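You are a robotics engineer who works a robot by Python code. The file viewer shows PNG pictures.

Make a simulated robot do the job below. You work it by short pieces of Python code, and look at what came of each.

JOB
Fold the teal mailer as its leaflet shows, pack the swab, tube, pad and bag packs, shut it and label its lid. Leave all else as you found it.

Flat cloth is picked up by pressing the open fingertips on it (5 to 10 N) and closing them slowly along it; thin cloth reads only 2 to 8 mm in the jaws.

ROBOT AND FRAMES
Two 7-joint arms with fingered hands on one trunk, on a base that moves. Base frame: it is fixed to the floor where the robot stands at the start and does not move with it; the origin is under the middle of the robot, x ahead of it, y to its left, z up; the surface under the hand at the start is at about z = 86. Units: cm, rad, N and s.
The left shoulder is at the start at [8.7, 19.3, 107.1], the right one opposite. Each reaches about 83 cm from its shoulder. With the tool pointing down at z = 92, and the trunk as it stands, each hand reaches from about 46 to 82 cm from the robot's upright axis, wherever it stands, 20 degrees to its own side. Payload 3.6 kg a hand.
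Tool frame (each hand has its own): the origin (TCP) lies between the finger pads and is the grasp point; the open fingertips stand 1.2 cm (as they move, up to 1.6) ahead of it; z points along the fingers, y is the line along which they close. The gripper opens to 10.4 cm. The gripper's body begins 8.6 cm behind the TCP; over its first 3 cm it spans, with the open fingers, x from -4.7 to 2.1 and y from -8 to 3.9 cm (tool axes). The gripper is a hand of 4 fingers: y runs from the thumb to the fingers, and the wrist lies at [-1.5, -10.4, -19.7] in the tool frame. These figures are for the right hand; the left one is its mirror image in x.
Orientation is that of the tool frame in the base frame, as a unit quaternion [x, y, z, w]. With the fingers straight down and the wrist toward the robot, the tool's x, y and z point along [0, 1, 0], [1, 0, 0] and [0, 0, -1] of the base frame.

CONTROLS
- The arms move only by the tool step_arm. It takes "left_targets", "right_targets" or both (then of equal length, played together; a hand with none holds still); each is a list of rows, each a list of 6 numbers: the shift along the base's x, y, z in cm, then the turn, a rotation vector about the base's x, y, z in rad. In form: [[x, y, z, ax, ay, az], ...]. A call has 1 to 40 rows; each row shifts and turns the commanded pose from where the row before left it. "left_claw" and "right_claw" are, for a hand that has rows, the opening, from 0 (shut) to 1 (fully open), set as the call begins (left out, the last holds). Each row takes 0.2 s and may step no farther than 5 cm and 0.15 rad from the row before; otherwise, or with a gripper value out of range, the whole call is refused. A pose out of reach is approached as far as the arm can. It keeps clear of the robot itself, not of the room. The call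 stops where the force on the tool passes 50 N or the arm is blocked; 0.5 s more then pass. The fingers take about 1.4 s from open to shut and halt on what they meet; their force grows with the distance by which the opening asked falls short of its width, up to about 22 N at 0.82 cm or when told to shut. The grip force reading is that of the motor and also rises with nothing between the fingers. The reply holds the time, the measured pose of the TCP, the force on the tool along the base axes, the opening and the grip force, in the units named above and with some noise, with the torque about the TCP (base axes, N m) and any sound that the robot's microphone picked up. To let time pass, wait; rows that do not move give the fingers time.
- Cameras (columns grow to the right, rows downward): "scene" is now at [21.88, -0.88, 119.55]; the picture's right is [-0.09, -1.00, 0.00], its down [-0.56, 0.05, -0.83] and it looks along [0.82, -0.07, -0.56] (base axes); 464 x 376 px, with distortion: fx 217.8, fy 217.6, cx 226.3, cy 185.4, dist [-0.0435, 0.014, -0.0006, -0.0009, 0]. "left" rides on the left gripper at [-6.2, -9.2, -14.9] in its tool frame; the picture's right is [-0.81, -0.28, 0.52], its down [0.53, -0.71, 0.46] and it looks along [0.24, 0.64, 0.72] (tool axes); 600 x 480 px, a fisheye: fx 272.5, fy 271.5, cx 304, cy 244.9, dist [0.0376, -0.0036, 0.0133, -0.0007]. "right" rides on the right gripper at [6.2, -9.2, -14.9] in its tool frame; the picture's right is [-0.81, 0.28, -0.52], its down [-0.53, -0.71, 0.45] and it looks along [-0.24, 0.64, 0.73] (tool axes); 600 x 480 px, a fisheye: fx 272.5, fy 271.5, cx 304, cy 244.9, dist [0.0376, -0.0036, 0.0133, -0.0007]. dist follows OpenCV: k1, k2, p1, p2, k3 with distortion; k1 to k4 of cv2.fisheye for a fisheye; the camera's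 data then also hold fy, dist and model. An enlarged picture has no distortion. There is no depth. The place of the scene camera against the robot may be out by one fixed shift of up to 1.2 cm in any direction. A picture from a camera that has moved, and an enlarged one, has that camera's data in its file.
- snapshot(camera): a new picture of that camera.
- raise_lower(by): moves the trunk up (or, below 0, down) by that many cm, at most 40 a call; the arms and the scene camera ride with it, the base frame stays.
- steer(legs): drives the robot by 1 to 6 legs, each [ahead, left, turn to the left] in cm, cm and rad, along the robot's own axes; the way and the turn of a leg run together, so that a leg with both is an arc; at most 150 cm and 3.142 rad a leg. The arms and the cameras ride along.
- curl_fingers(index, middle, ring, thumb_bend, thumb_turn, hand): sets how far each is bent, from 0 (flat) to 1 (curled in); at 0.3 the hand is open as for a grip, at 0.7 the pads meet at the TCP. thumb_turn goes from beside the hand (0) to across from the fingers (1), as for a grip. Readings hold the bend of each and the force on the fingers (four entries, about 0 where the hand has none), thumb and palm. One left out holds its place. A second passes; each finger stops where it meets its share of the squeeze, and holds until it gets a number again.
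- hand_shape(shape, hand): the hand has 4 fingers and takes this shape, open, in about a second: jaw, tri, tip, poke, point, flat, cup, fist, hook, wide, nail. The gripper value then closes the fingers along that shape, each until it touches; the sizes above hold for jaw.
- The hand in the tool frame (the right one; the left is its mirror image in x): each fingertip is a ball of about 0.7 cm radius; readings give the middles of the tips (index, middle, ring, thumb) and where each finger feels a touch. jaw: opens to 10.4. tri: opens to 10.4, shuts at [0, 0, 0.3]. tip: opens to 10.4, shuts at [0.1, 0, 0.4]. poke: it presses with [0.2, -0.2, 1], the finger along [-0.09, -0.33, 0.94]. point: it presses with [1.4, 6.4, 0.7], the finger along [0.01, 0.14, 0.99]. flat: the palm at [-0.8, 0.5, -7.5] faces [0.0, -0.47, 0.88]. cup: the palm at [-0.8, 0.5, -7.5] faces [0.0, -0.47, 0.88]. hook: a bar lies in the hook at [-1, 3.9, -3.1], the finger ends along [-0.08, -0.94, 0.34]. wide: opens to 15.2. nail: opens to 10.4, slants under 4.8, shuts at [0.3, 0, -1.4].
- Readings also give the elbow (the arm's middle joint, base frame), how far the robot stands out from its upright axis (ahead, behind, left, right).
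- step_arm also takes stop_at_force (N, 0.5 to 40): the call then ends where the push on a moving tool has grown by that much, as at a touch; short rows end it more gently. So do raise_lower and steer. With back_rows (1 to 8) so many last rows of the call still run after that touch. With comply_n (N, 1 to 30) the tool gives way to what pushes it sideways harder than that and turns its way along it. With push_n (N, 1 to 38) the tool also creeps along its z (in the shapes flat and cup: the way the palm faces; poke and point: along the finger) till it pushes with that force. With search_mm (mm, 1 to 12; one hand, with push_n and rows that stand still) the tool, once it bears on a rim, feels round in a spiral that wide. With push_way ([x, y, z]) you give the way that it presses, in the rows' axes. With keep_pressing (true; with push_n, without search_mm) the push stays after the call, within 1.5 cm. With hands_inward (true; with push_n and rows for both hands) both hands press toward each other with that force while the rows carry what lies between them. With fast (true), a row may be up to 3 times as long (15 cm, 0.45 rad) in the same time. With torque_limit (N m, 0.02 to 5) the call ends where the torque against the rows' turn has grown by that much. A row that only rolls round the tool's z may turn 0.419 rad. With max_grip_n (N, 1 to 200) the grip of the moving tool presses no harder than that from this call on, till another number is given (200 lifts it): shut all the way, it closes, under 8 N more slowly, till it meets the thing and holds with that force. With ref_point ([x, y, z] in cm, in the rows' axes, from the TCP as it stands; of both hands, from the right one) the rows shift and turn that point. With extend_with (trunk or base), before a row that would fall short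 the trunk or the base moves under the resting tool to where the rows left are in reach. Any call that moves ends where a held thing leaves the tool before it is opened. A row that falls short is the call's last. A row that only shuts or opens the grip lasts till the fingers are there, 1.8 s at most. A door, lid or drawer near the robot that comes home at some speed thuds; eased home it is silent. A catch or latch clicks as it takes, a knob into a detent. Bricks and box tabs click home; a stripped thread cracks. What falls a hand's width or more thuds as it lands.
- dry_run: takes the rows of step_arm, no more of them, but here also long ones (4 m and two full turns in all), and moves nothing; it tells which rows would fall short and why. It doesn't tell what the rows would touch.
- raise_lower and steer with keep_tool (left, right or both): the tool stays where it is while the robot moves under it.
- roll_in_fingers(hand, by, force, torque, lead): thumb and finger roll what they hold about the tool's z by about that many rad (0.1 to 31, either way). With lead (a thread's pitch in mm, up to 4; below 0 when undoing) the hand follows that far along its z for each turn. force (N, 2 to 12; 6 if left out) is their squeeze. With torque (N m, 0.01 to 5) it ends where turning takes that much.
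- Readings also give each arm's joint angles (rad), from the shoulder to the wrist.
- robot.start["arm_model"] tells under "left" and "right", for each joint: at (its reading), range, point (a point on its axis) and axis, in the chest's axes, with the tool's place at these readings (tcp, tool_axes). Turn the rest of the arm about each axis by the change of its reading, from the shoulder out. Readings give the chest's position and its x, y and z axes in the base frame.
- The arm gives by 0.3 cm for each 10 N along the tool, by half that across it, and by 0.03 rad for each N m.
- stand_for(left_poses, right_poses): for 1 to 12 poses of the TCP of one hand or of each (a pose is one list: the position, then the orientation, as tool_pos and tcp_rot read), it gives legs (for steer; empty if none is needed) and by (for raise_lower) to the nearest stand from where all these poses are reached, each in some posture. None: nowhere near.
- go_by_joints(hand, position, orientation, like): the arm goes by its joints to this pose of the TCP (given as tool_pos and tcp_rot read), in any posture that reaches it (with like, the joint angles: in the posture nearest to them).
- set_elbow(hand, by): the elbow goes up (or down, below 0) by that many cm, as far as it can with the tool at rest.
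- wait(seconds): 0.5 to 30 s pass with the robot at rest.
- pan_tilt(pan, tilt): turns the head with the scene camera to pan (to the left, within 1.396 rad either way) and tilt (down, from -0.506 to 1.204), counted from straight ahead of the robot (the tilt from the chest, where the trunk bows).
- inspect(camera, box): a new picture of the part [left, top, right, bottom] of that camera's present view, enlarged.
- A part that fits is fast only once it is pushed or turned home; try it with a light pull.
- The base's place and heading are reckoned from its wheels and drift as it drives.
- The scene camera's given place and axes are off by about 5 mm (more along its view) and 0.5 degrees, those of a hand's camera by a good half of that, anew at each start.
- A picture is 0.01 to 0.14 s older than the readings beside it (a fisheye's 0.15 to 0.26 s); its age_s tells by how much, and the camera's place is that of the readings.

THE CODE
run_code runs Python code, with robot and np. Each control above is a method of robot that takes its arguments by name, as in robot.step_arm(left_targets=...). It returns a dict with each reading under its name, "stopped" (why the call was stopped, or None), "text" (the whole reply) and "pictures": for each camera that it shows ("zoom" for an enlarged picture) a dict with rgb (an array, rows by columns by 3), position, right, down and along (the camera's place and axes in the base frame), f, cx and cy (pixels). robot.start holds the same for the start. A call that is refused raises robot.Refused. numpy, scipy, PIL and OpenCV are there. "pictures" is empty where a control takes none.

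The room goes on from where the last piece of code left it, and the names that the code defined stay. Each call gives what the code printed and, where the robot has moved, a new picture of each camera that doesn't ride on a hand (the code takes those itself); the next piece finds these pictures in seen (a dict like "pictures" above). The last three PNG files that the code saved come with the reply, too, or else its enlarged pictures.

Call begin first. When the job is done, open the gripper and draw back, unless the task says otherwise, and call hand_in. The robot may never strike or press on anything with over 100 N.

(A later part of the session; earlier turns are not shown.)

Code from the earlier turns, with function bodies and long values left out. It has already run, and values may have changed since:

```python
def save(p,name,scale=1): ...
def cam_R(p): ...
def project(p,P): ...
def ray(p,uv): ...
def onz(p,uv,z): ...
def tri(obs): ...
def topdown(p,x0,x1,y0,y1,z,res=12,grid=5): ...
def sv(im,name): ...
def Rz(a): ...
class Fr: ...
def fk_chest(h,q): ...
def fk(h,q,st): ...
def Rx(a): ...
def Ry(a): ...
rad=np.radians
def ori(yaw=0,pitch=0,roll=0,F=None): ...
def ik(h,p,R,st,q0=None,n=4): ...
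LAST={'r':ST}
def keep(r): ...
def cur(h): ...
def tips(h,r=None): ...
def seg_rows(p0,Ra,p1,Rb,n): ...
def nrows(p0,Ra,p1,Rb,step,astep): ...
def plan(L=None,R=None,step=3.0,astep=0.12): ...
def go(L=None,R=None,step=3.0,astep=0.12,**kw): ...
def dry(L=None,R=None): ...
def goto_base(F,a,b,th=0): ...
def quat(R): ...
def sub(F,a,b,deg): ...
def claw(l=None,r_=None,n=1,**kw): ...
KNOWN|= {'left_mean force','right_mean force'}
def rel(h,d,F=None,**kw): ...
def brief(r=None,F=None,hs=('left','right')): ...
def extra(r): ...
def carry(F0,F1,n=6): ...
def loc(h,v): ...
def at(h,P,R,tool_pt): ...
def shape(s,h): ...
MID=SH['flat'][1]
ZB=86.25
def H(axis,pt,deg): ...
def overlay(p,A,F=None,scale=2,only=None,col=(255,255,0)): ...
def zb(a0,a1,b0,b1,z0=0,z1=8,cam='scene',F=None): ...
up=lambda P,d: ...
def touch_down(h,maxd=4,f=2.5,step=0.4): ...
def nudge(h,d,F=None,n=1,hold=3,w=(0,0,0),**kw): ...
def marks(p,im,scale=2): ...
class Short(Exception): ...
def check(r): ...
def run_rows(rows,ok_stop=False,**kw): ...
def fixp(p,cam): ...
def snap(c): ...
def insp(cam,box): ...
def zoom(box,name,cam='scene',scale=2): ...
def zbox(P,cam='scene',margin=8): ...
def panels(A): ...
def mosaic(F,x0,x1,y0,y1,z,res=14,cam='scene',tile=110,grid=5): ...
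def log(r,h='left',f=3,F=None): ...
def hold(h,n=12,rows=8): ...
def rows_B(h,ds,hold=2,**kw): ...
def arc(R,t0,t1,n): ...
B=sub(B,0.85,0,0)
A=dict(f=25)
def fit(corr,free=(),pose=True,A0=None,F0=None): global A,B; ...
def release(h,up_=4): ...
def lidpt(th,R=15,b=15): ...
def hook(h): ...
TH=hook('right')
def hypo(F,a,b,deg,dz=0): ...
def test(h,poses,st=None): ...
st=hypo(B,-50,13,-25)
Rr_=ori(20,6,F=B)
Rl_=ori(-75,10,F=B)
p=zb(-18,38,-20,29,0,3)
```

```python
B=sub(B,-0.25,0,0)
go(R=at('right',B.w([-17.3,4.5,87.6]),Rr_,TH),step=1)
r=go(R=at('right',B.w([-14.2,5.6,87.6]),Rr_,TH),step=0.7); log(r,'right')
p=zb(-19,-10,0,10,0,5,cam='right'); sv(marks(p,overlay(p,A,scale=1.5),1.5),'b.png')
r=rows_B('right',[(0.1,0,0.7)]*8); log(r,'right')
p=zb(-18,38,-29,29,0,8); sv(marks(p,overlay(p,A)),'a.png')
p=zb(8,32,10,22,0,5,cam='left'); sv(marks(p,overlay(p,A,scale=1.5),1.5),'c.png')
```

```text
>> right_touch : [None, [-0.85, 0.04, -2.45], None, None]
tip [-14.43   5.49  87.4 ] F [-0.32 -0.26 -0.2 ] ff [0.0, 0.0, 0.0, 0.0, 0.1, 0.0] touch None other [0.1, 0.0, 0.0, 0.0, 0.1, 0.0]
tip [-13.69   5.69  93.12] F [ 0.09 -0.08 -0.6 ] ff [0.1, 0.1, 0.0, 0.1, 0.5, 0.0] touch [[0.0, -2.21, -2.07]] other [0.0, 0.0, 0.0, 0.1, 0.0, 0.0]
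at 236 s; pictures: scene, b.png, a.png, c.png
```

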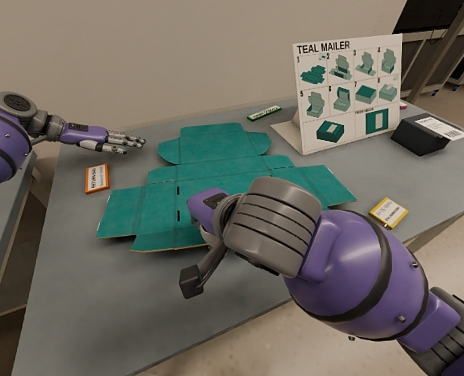

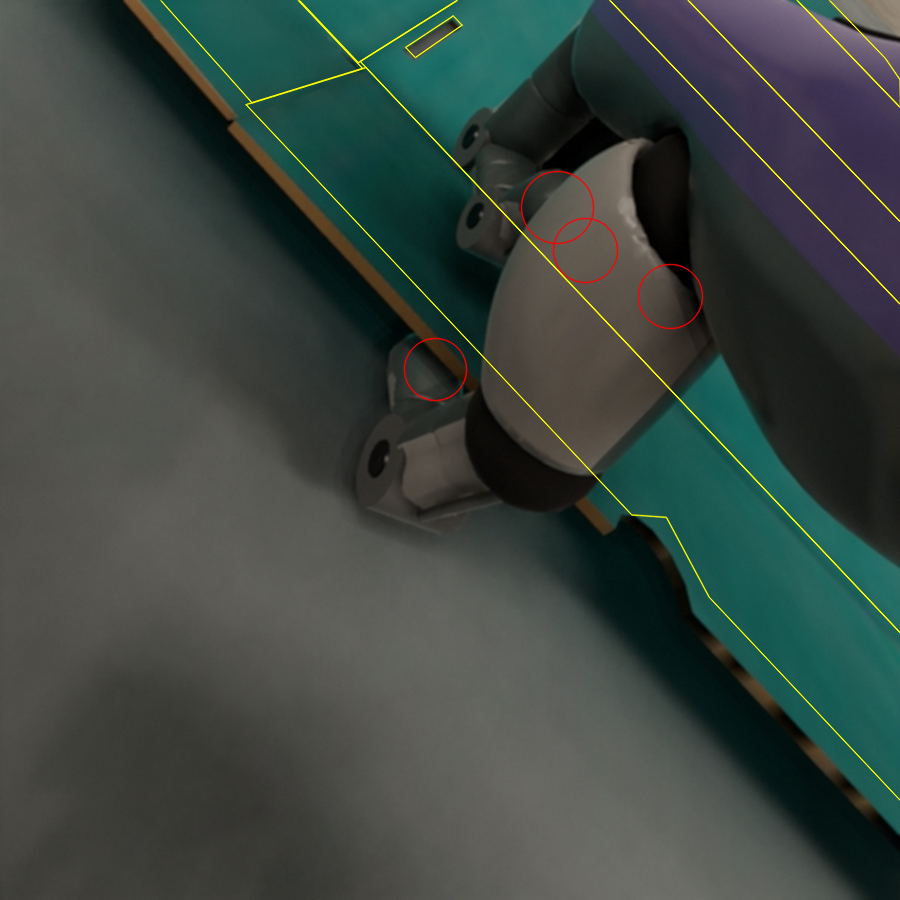

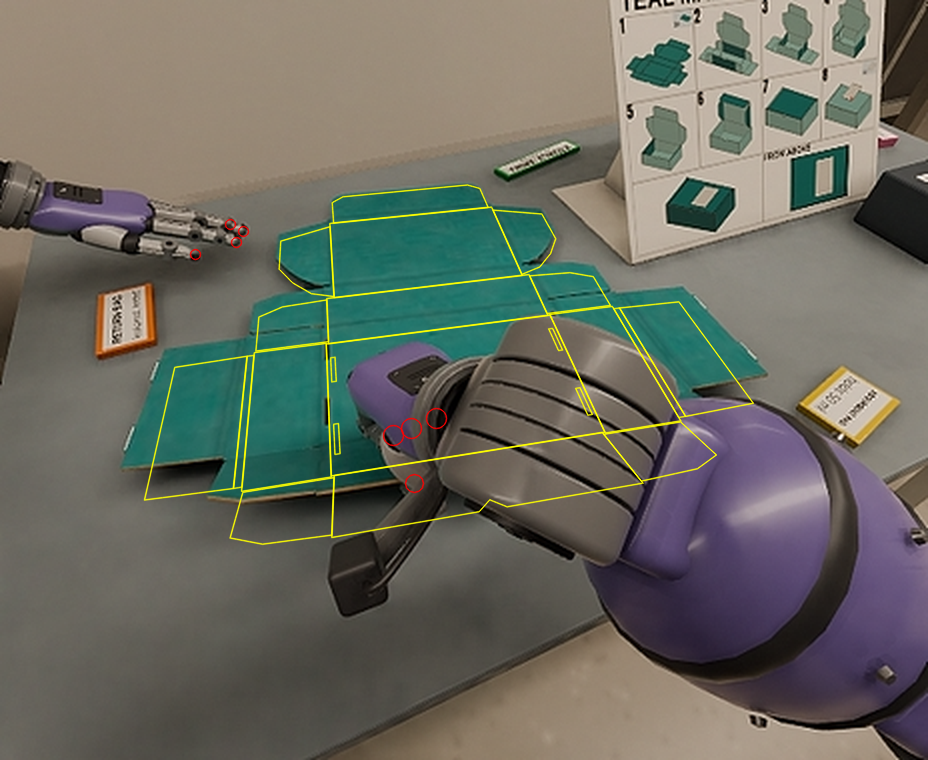

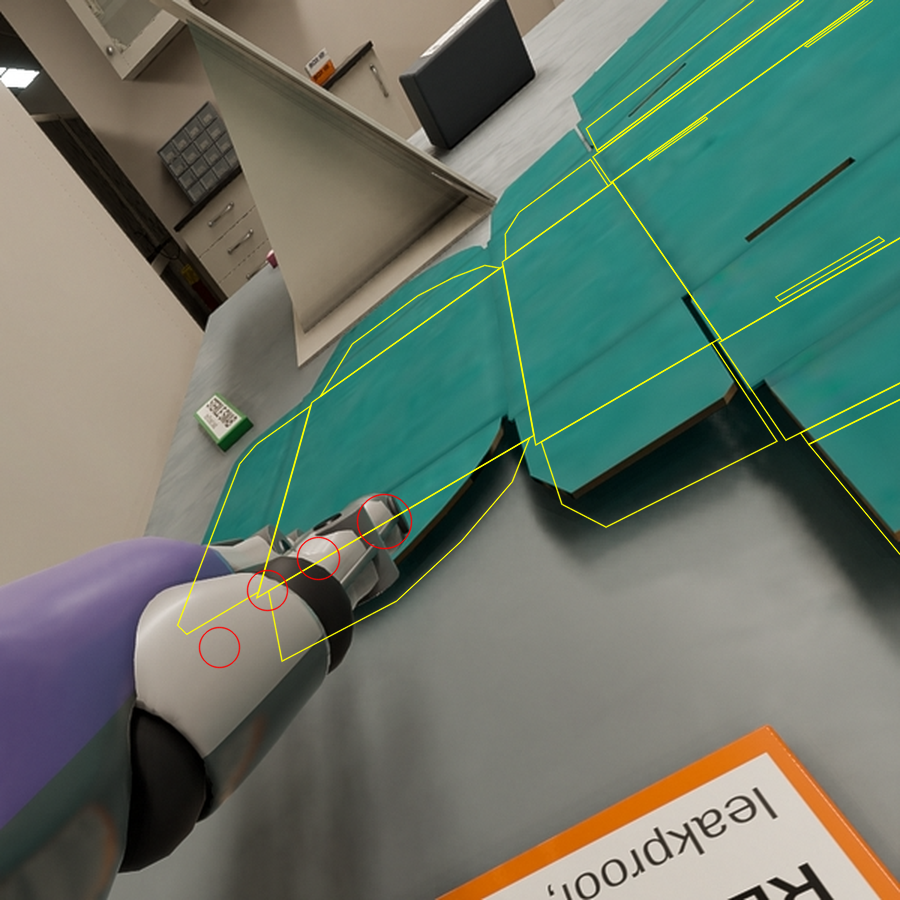

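```python
r=rows_B('right',[(0.2,0,0.7)]*7); log(r,'right')
go(L=at('left',B.w([23.5,20.5,87.6]),Rl_,MID),step=1)
for i in range(5):
    r=nudge('left',[0,0,-0.2],hold=2)
    if max(r['left_finger forces'])>0.3 or B.l(tips('left'))[1][2]<86.85: break
log(r,'left',1); print(B.l(tips('left')))
p=zb(8,32,10,24,0,5); sv(marks(p,overlay(p,A)),'a.png')
p=zb(8,32,10,22,0,5,cam='left'); sv(marks(p,overlay(p,A,scale=1.5),1.5),'c.png')
p=zb(15,32,10,24,0,4,cam='right'); sv(marks(p,overlay(p,A,scale=1.5),1.5),'b.png')
```

```text
tip [-12.31   5.78  97.94] F [-0.49 -0.18 -0.86] ff [0.0, 0.0, 0.1, 0.1, 0.5, 0.0] touch [[-0.03, -2.06, -2.09]] other [0.0, 0.0, 0.0, 0.1, 0.0, 0.0]
  >> right_touch : [None, None, None, [-0.03, -2.09, -1.93]]
tip [23.6  20.5  86.74] F [ 0.26  0.   -0.06] ff [0.0, 0.2, 0.0, 0.0, 0.0, 0.0] touch None other [0.0, 0.0, 0.1, 0.0, 0.5, 0.0]
[[21.18 20.85 86.91]
 [23.6  20.5  86.74]
 [25.48 21.99 86.87]
 [17.3  24.31 88.52]]
at 242 s; pictures: scene, a.png, c.png, b.png
```

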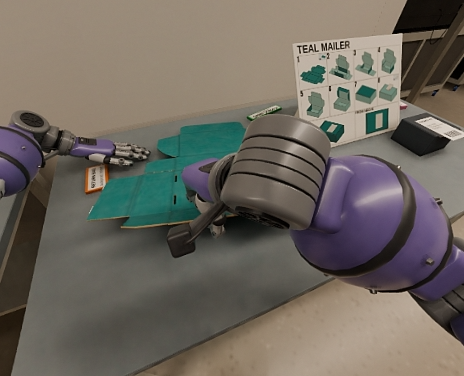

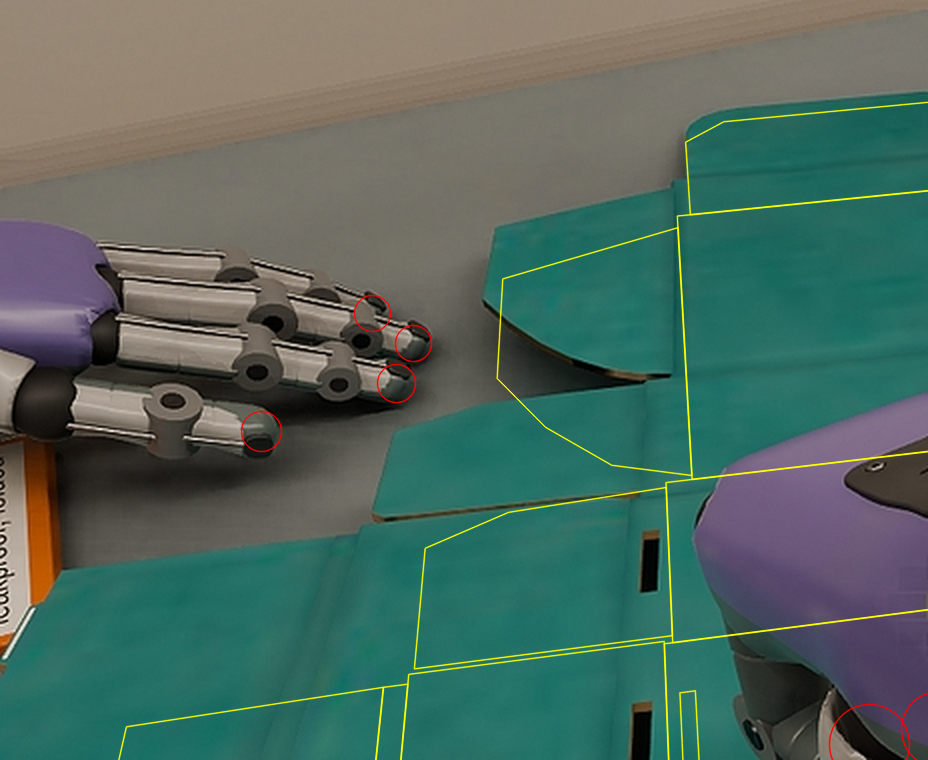

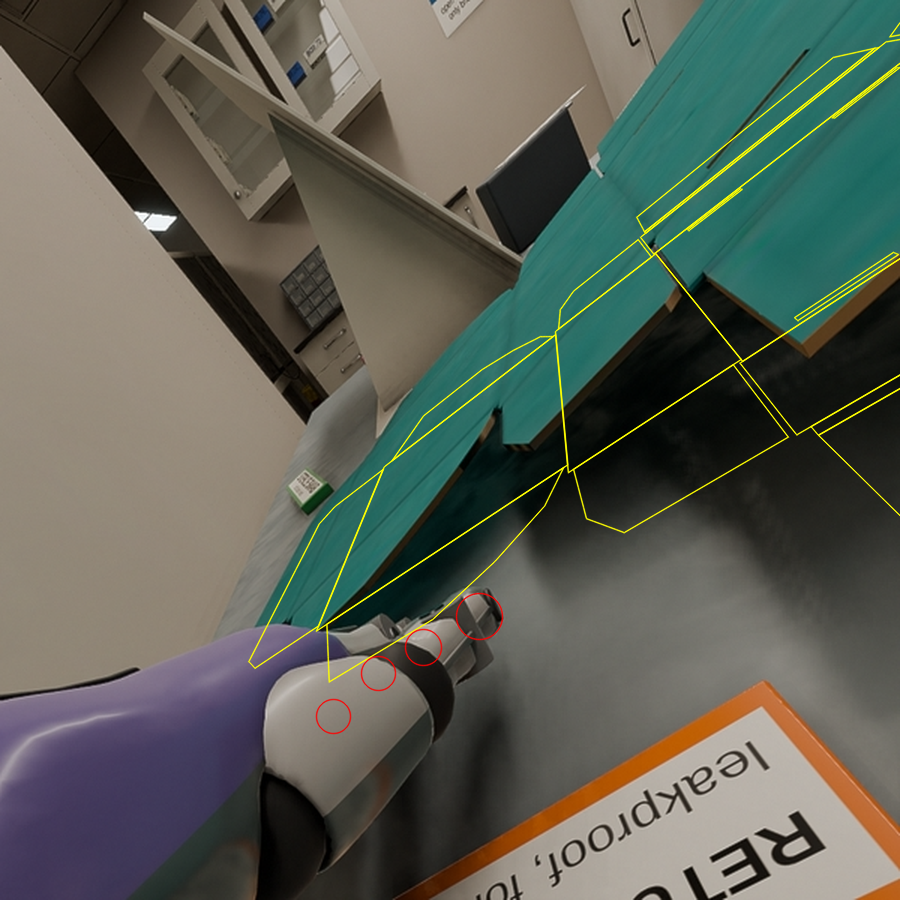

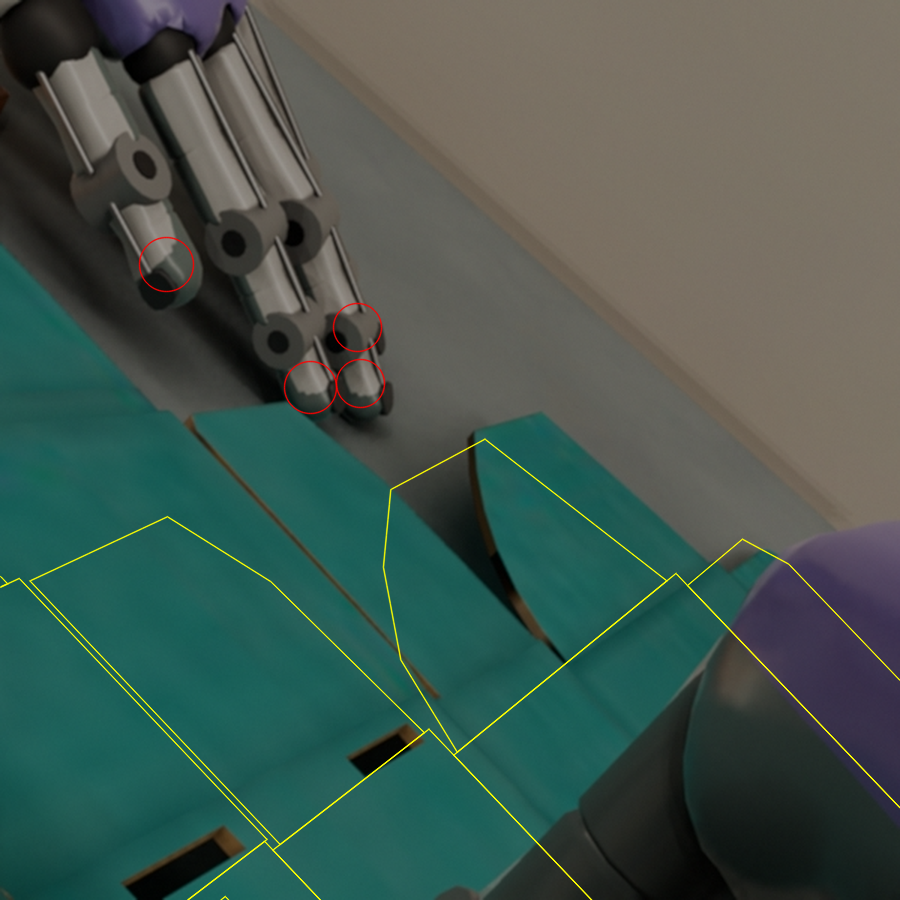

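```python
pr=p; ps=zb(8,32,10,24,0,5)
def T3(*obs,F=None):
    X,e=tri([(p,(np.array(uv)+.5)/s-.5) for p,s,uv in obs]); X=(F or B).l(X); print(X,e); return X
T3((ps,2,(484,301)),(pr,1.5,(473,434))); T3((ps,2,(496,227)),(pr,1.5,(541,412))); T3((ps,2,(393,432)),(pr,1.5,(287,402)))
r=nudge('left',[0,0,0.1],hold=0)
r=rows_B('left',[(0.1,-0.7,0)]*8); log(r,'left',1); print(B.l(tips('left')))
p=zb(8,32,10,24,0,5); sv(marks(p,overlay(p,A)),'a.png')
```

```text
[24.02 17.6  87.88] [0.24, 0.24]
[29.82 17.56 87.06] [0.25, 0.25]
[15.83 19.82 89.1 ] [0.21, 0.21]
tip [24.26 15.03 86.8 ] F [-0.05  0.24  0.3 ] ff [0.1, 0.2, 0.3, 0.0, 0.0, 0.0] touch [[3.32, 9.4, -1.44]] other [0.0, 0.0, 0.0, 0.1, 0.5, 0.1]
[[21.84 15.37 86.97]
 [24.26 15.03 86.8 ]
 [26.17 16.56 86.75]
 [17.96 18.84 88.58]]
at 245 s; pictures: scene, a.png
```

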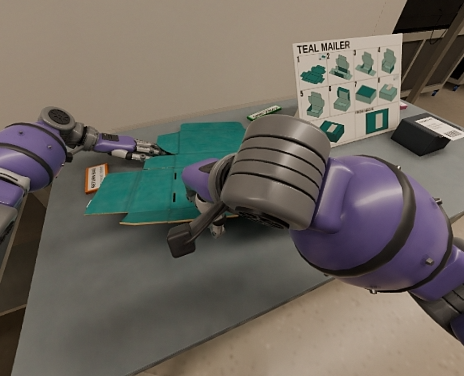

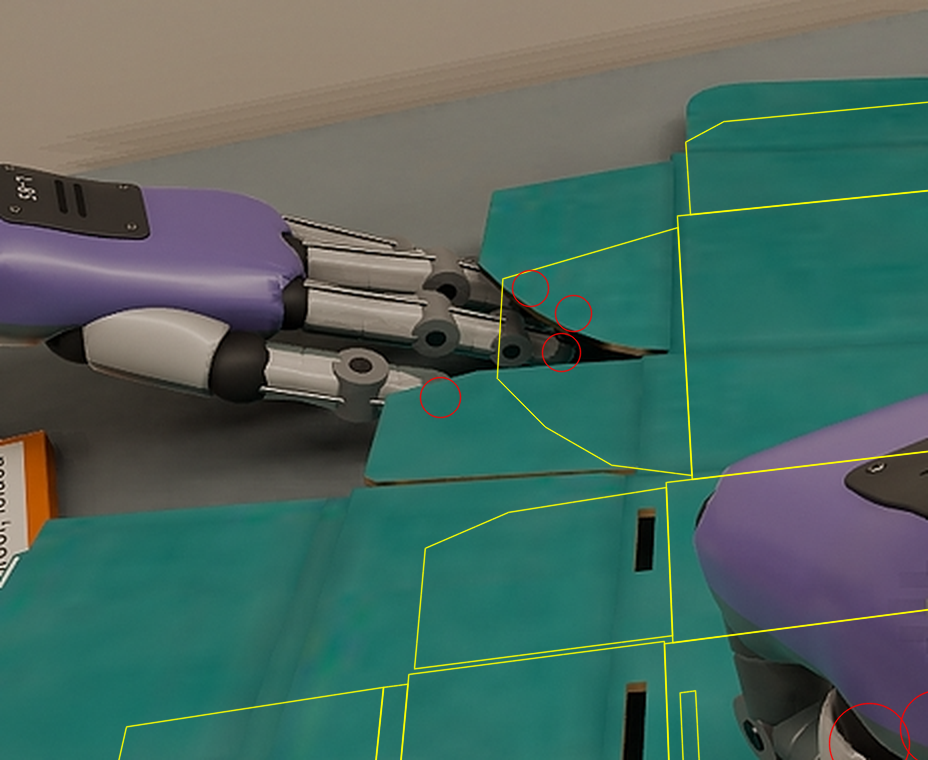

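```python
r=rows_B('left',[(0.6,-0.1,0.05)]*3); log(r,'left',1)
r=rows_B('right',[(-0.03,0,-0.74)]*14); log(r,'right')
r=rows_B('right',[(-0.9,-0.3,0)]*4); log(r,'right')
go(R=at('right',B.w([-17,-6,96]),ori(35,0,F=B),TH))
shape('flat','right')
p=zb(-16,38,-29,29,0,4); sv(marks(p,overlay(p,A)),'a.png'); ps=p
```

```text
tip [26.06 14.7  87.11] F [0.1  0.14 0.33] ff [0.1, 0.1, 0.3, 0.0, 0.0, 0.0] touch [[3.19, 9.25, -1.23]] other [0.0, 0.1, 0.0, 0.0, 0.4, 0.0]
tip [-12.88   5.59  87.69] F [-0.2   0.21  0.26] ff [0.0, 0.0, 0.0, 0.0, 0.1, 0.0] touch None other [0.0, 0.1, 0.0, 0.0, 0.1, 0.0]
tip [-16.36   4.38  87.66] F [-0.4  -0.19 -0.05] ff [0.0, 0.0, 0.0, 0.0, 0.0, 0.0] touch None other [0.1, 0.0, 0.0, 0.1, 0.0, 0.0]
at 255 s; pictures: scene, a.png
```

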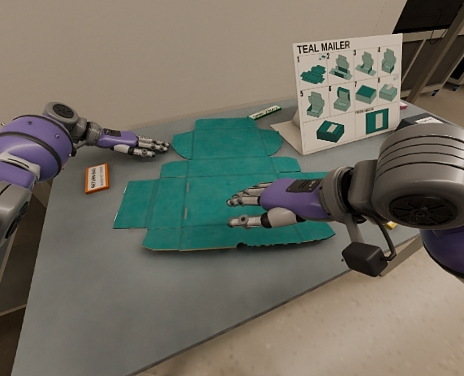

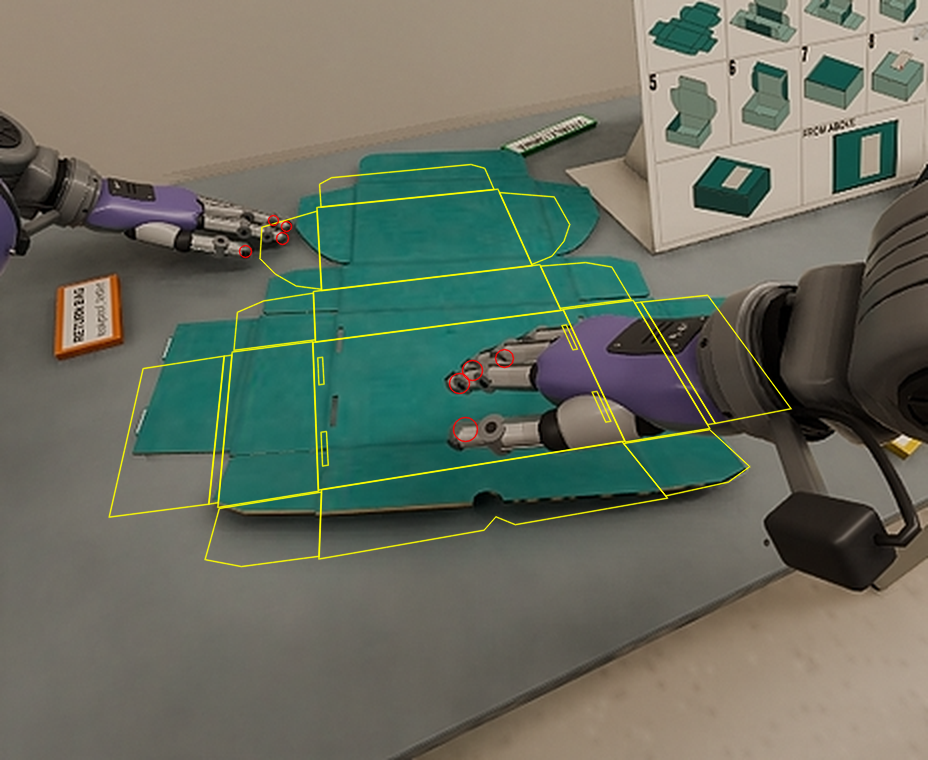

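```python
fit([(ps,2,'slotL1',(4.25,11.87),(340,339)),(ps,2,'slotL1',(-4.25,11.87),(334,410)),(ps,2,'iL',1,(133,454)),(ps,2,'iL',2,(177,323)),(ps,2,'keR',1,(650,298)),(ps,2,'f',5,(317,510)),(ps,2,'feL',2,(218,506))],free=['f'])
go(L=[at('left',B.w([21,22,94]),ori(-70,10,F=B),MID),at('left',B.w([3,10,94]),ori(-65,-10,F=B),MID)],R=[at('right',B.w([-10,-8,98]),ori(35,0,F=B),MID)]*2)
TH=hook('right')
keep(robot.curl_fingers(hand='left',index=0.07,ring=0.07,middle=0.0)); r=keep(robot.wait(seconds=0.5)); print(r['left_fingertips'])
p=zb(-16,38,-29,29,0,4); sv(marks(p,overlay(p,A)),'a.png'); ps=p
```

```text
shift [ 2.34 -1.47 -6.11] {'f': np.float64(18.3)} res 3.5
B in T [ 24.53 -44.18] -18.1
hook [ 0.1  -2.66 -1.48] [0.95, 0.93, 0.95, 0.46, 1.0]
[[-0.98, 8.87, -1.62], [1.14, 10.59, -1.89], [3.29, 9.33, -1.86], [-4.04, 5.61, -4.69]]
at 266 s; pictures: scene, a.png
```

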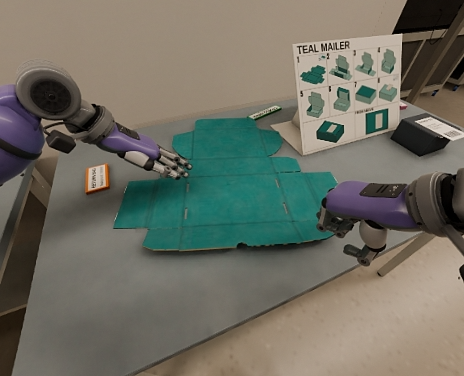

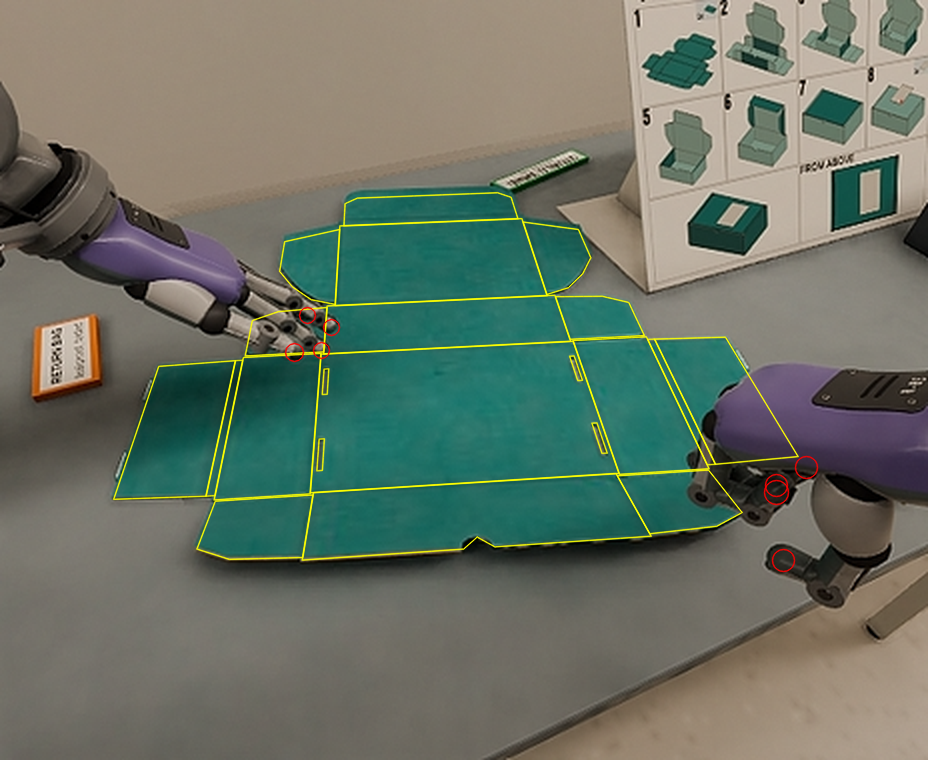

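```python
Lp=at('left',B.w([4,0,88.3]),ori(-90,-10,F=B),MID)
Rr_=ori(10,8,F=B)
def wallpt(th,rho,b,off=1.0):
    t=rad(th); return B.w([-7.9-rho*np.cos(t)-off*np.sin(t),b,ZB+rho*np.sin(t)-off*np.cos(t)])
test('left',[Lp]); test('right',[at('right',B.w([-17.3,-4,87.4]),Rr_,TH)]+[at('right',wallpt(t,6.3,-3.5),Rr_,TH) for t in (22,60,90,120)])
go(L=[up(Lp,4),Lp],R=[at('right',B.w([-17.5,-6,93]),Rr_,TH),at('right',B.w([-17.3,-4,89]),Rr_,TH)])
touch_down('left'); hold('left',15); print(B.l(tips('left')))
go(R=at('right',B.w([-17,-4,87.3]),Rr_,TH),step=1)
r=go(R=at('right',B.w([-14.5,-3.5,87.3]),Rr_,TH),step=0.7); log(r,'right')
for t in (30,45,60):
    r=go(R=at('right',wallpt(t,6.4,-3.5),Rr_,TH),step=0.7); log(r,'right')
p=zb(-16,10,-22,22,0,8); sv(marks(p,overlay(p,dict(f=60))),'a.png')
p=zb(-16,-3,-10,5,0,9,cam='left'); sv(marks(p,overlay(p,dict(f=60),scale=1.5),1.5),'b.png')
```

```text
left [ 2.86 10.82 88.16] ok 0.61 [ 1.45  0.82 -0.89  1.61  1.45 -1.39 -0.64]
right [-14.49  -3.61  86.3 ] ok 0.16 [ 1.22  0.6  -1.21  2.35  0.3  -1.44  0.95]
right [-11.3   -3.11  86.59] ok 0.27 [ 1.32  0.56 -1.24  2.24  0.36 -1.4   0.96]
right [-9.1  -3.11 90.11] ok 0.31 [ 1.48  0.54 -1.27  2.21  0.49 -1.41  1.  ]
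right [-6.09 -3.11 91.45] ok 0.41 [ 1.59  0.51 -1.3   2.1   0.57 -1.35  1.  ]
right [-2.8  -3.11 91.11] ok 0.55 [ 1.63  0.46 -1.32  1.96  0.6  -1.28  0.96]
hold left [13.2, 0.3, 0.1, 0.0, 0.1, 0.0] [0.0, -0.5, 13.4]
[[ 2.12  1.41 86.57]
 [ 4.08 -0.57 86.92]
 [ 6.18  0.78 86.89]
 [-0.98  4.37 89.94]]
  >> left_still pressing with : 15
  >> left_touch : [[-1.03, 9.17, -1.58], None, [3.13, 9.73, -1.51], None]
  >> left_still pressing with : 15
  >> left_touch : [[-1.11, 9.68, -1.99], [1.11, 11.31, -2.15], [3.13, 9.87, -2.01], None]
tip [-14.61  -3.52  87.38] F [ 0.58  1.17 -1.5 ] ff [0.0, 0.0, 0.0, 0.0, 0.1, 0.0] touch None other [6.7, 1.6, 5.1, 0.1, 0.0, 0.0]
  >> left_still pressing with : 15
  >> left_touch : [[-1.1, 9.73, -2.01], [0.99, 11.07, -2.08], None, None]
  >> right_touch : [None, None, None, [0.14, -2.3, -2.02]]
tip [-13.79  -3.4   88.45] F [-1.92 -0.11 -1.5 ] ff [0.1, 0.0, 0.0, 0.2, 1.5, 0.1] touch [[0.14, -2.3, -2.02]] other [5.3, 8.5, 0.1, 0.0, 0.1, 0.0]
  >> left_still pressing with : 15
  >> left_touch : [[-1.1, 9.72, -1.99], [1.09, 11.15, -2.11], None, None]
  >> right_touch : [None, None, None, [0.13, -2.33, -1.78]]
tip [-13.21  -3.5   89.97] F [-1.04 -0.98 -3.7 ] ff [0.1, 0.0, 0.0, 0.0, 3.2, 0.0] touch [[0.13, -2.33, -1.78]] other [6.1, 8.8, 0.0, 0.0, 0.0, 0.0]
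  >> left_still pressing with : 15
  >> left_touch : [[-1.23, 9.85, -2.34], [1.08, 11.26, -2.45], None, None]
  >> right_touch : [None, None, None, [-0.07, -2.29, -1.7]]
tip [-12.25  -3.55  91.15] F [-3.19 -1.1  -3.3 ] ff [0.0, 0.0, 0.0, 0.0, 4.4, 0.1] touch [[-0.07, -2.29, -1.7]] other [5.0, 9.0, 0.1, 0.0, 0.0, 0.0]
at 277 s; pictures: scene, a.png, b.png
```

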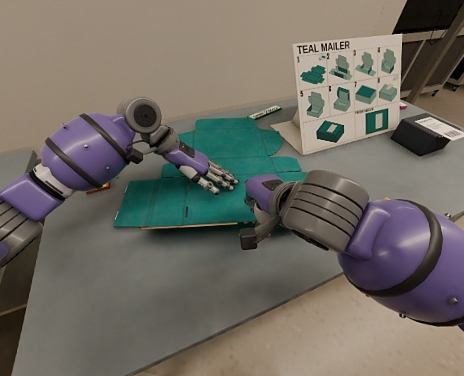

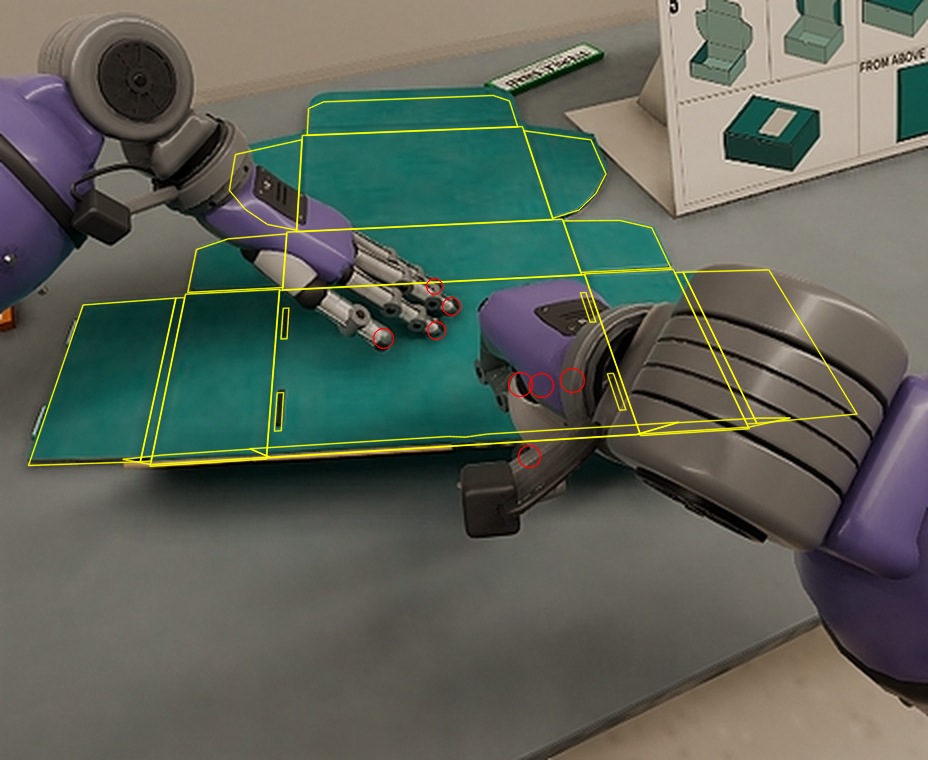

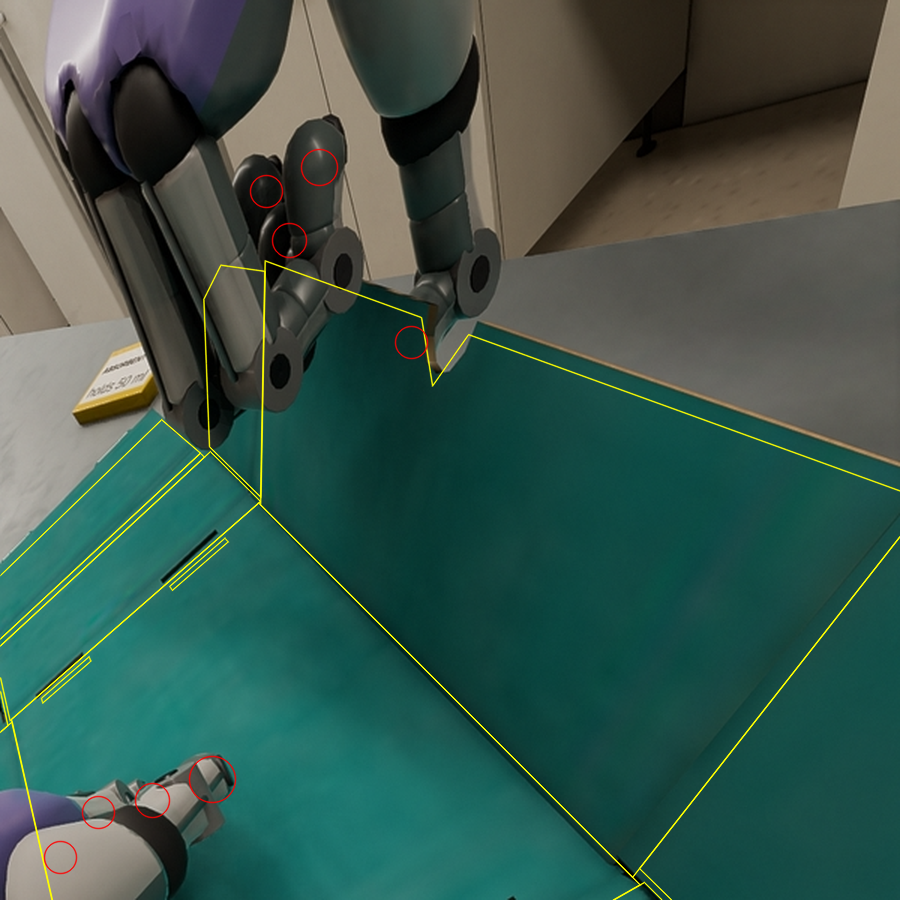

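```python
QUIET=('touch','still pressing')
def extra(r):
    for k in r:
        if k not in KNOWN and 'allow a turn' not in k and not k.startswith('stopped') and not any(x in k for x in QUIET): print('  >>',k,':',r[k])
for t in (75,90,105,115,124):
    r=go(R=at('right',wallpt(t,6.3,-3.5),Rr_,TH),step=0.7); log(r,'right')
keep(robot.wait(seconds=1)); log(LAST['r'],'right')
p=zb(-16,-1,-10,15,0,9,cam='left'); sv(marks(p,overlay(p,dict(f=120),scale=1.5),1.5),'b.png')
for t in (110,100,90,80):
    r=go(R=at('right',wallpt(t,6.4,-3.5),Rr_,TH),step=0.7); log(r,'right')
    if r['right_finger forces'][4]<0.25: break
rows_B('right',[(-0.5,0,1)]*4)
p=zb(-16,-1,-10,15,0,9,cam='left'); sv(marks(p,overlay(p,dict(f=90),scale=1.5),1.5),'c.png')
p=zb(-16,10,-22,22,0,8); sv(marks(p,overlay(p,dict(f=90))),'a.png')
```

```text
tip [-10.72  -3.39  92.16] F [-3.55 -1.09 -2.4 ] ff [0.0, 0.0, 0.0, 0.1, 4.5, 0.0] touch [[0.04, -2.31, -1.42]] other [2.7, 11.0, 0.0, 0.1, 0.1, 0.0]
tip [-9.1  -3.46 92.33] F [-3.93 -0.26 -1.1 ] ff [0.0, 0.0, 0.0, 0.1, 4.3, 0.0] touch [[-0.14, -2.18, -0.8]] other [0.4, 14.2, 0.0, 0.0, 0.0, 0.0]
tip [-7.18 -3.26 92.53] F [-3.74  0.2  -1.1 ] ff [0.0, 0.1, 0.1, 0.0, 4.0, 0.0] touch [[-0.16, -2.27, -0.63]] other [0.2, 13.9, 0.2, 0.0, 0.0, 0.0]
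tip [-6.36 -3.24 92.29] F [-3.43  1.44  0.8 ] ff [0.1, 0.0, 0.0, 0.1, 3.8, 0.0] touch [[-0.09, -2.2, -0.59]] other [0.1, 13.7, 0.1, 0.1, 0.0, 0.0]
tip [-5.36 -3.55 91.94] F [-5.15  0.99  2.3 ] ff [0.1, 0.0, 0.0, 0.1, 4.5, 0.1] touch [[-0.03, -2.19, -0.7]] other [0.1, 13.7, 0.0, 0.1, 0.0, 0.0]
tip [-5.32 -3.55 91.95] F [-4.48  0.95  1.  ] ff [0.0, 0.0, 0.1, 0.0, 3.9, 0.0] touch [[-0.13, -2.23, -0.66]] other [0.1, 13.7, 0.0, 0.0, 0.1, 0.0]
tip [-6.64 -3.49 92.61] F [-1.89 -0.55  2.1 ] ff [0.0, 0.0, 0.0, 0.1, 1.8, 0.0] touch [[-0.3, -2.04, -0.76]] other [0.1, 13.9, 0.1, 0.0, 0.0, 0.1]
tip [-7.86 -3.51 92.74] F [-1.06  0.41  0.5 ] ff [0.0, 0.1, 0.0, 0.0, 1.0, 0.0] touch [[-0.29, -2.11, -0.7]] other [0.0, 14.0, 0.1, 0.0, 0.0, 0.0]
tip [-8.86 -3.53 92.65] F [ 0.05 -0.67 -0.6 ] ff [0.0, 0.0, 0.1, 0.1, 0.2, 0.1] touch [[-0.09, -2.03, -1.02]] other [0.1, 13.9, 0.2, 0.1, 0.0, 0.0]
at 287 s; pictures: scene, b.png, c.png, a.png
```

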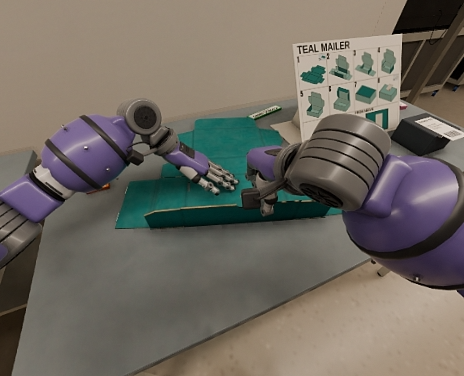

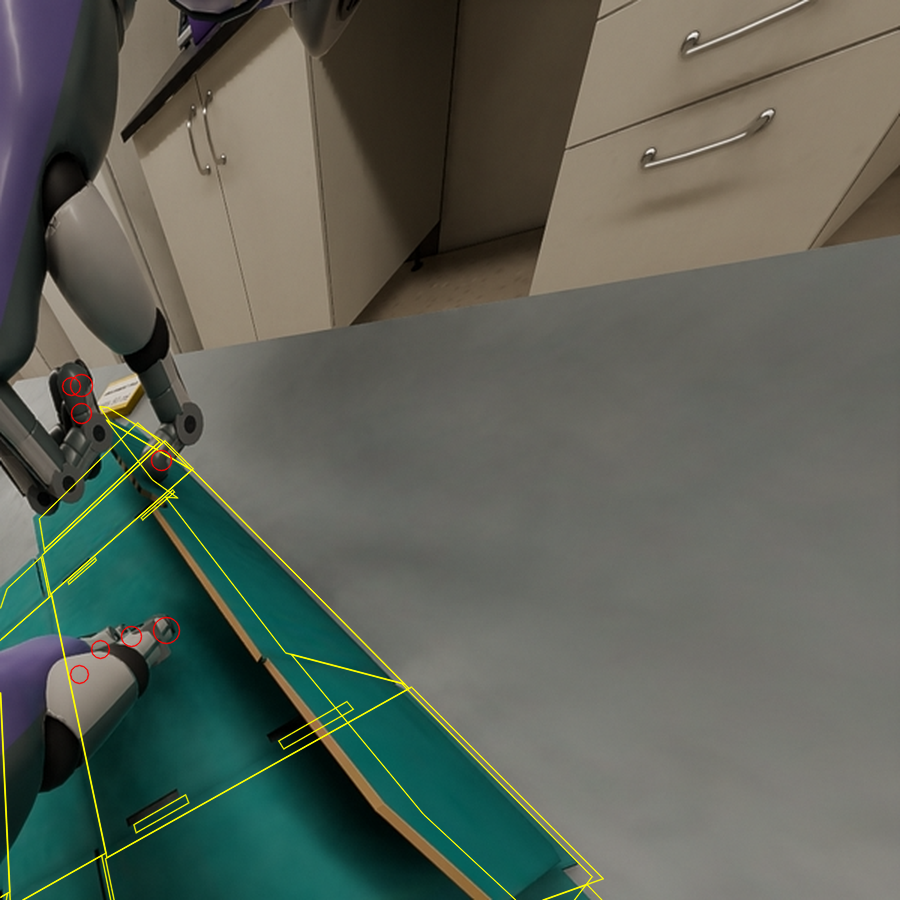

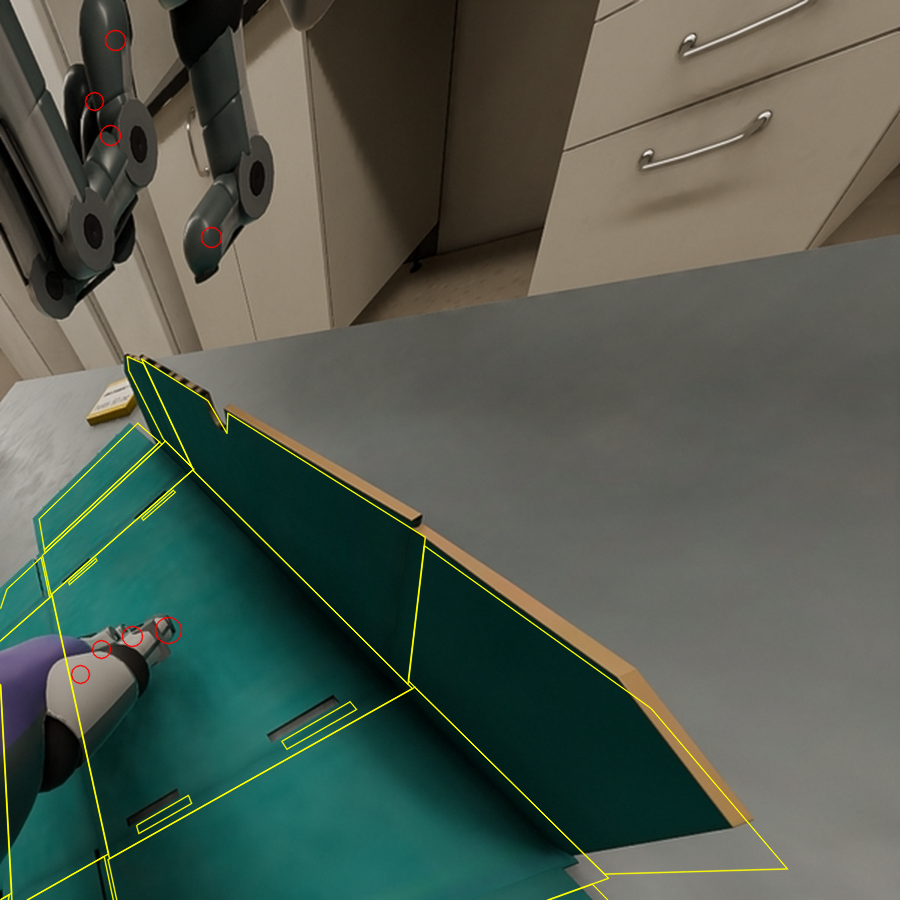

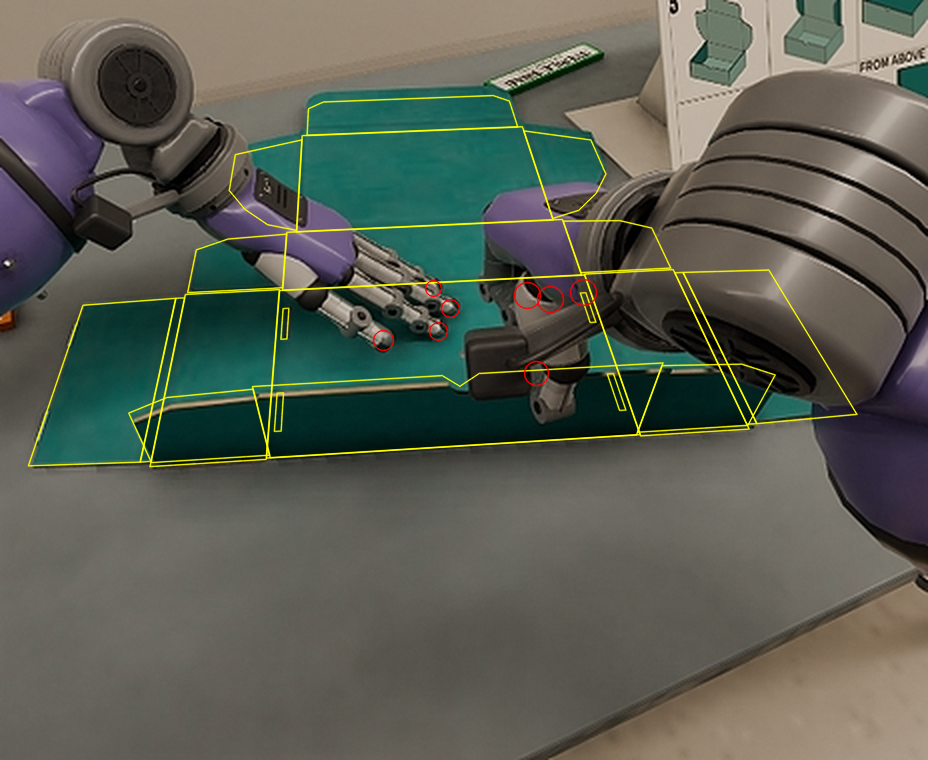

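```python
A=dict(f=88)
Rr_=ori(0,0,F=B)
go(R=(B.w([-9,0,100]),ori(5,4,F=B)))
shape('jaw','right'); claw(r_=0.4); keep(robot.wait(seconds=1))
release('left'); go(L=at('left',B.w([4,16,96]),ori(-80,-5,F=B),MID))
go(R=[(B.w([-8.15,6,97]),Rr_),(B.w([-8.15,6,90.6]),Rr_)],step=1.5)
brief(F=B); print(B.l(tips('right')))
p=zb(-14,-2,-2,14,0,12,cam='left'); sv(marks(p,overlay(p,A,scale=1.5),1.5),'b.png')
p=zb(-14,-2,0,14,0,8,cam='right'); sv(marks(p,overlay(p,A,scale=1.5),1.5),'c.png')
```

```text
L tcp [ 0.84 26.33 94.75] F [ 0.53  0.67 -0.4 ] w 3.9 ff [0.0, 0.0, 0.0, 0.0, 0.1, 0.1] q [ 1.02  1.19 -0.29  1.77  1.67 -1.47 -0.73]
R tcp [-8.1   5.71 90.64] F [-0.77  0.7  -0.4 ] w 4.12 ff [0.0, 0.0, 0.0, 0.0, 0.0, 0.0] q [ 1.7   0.17 -1.44  1.97  0.62 -1.63  1.33]
[[ -5.43   6.29  90.28]
 [ -5.2    4.54  90.23]
 [ -5.24   3.02  90.6 ]
 [-10.98   5.78  90.27]]
at 299 s; pictures: scene, b.png, c.png
```

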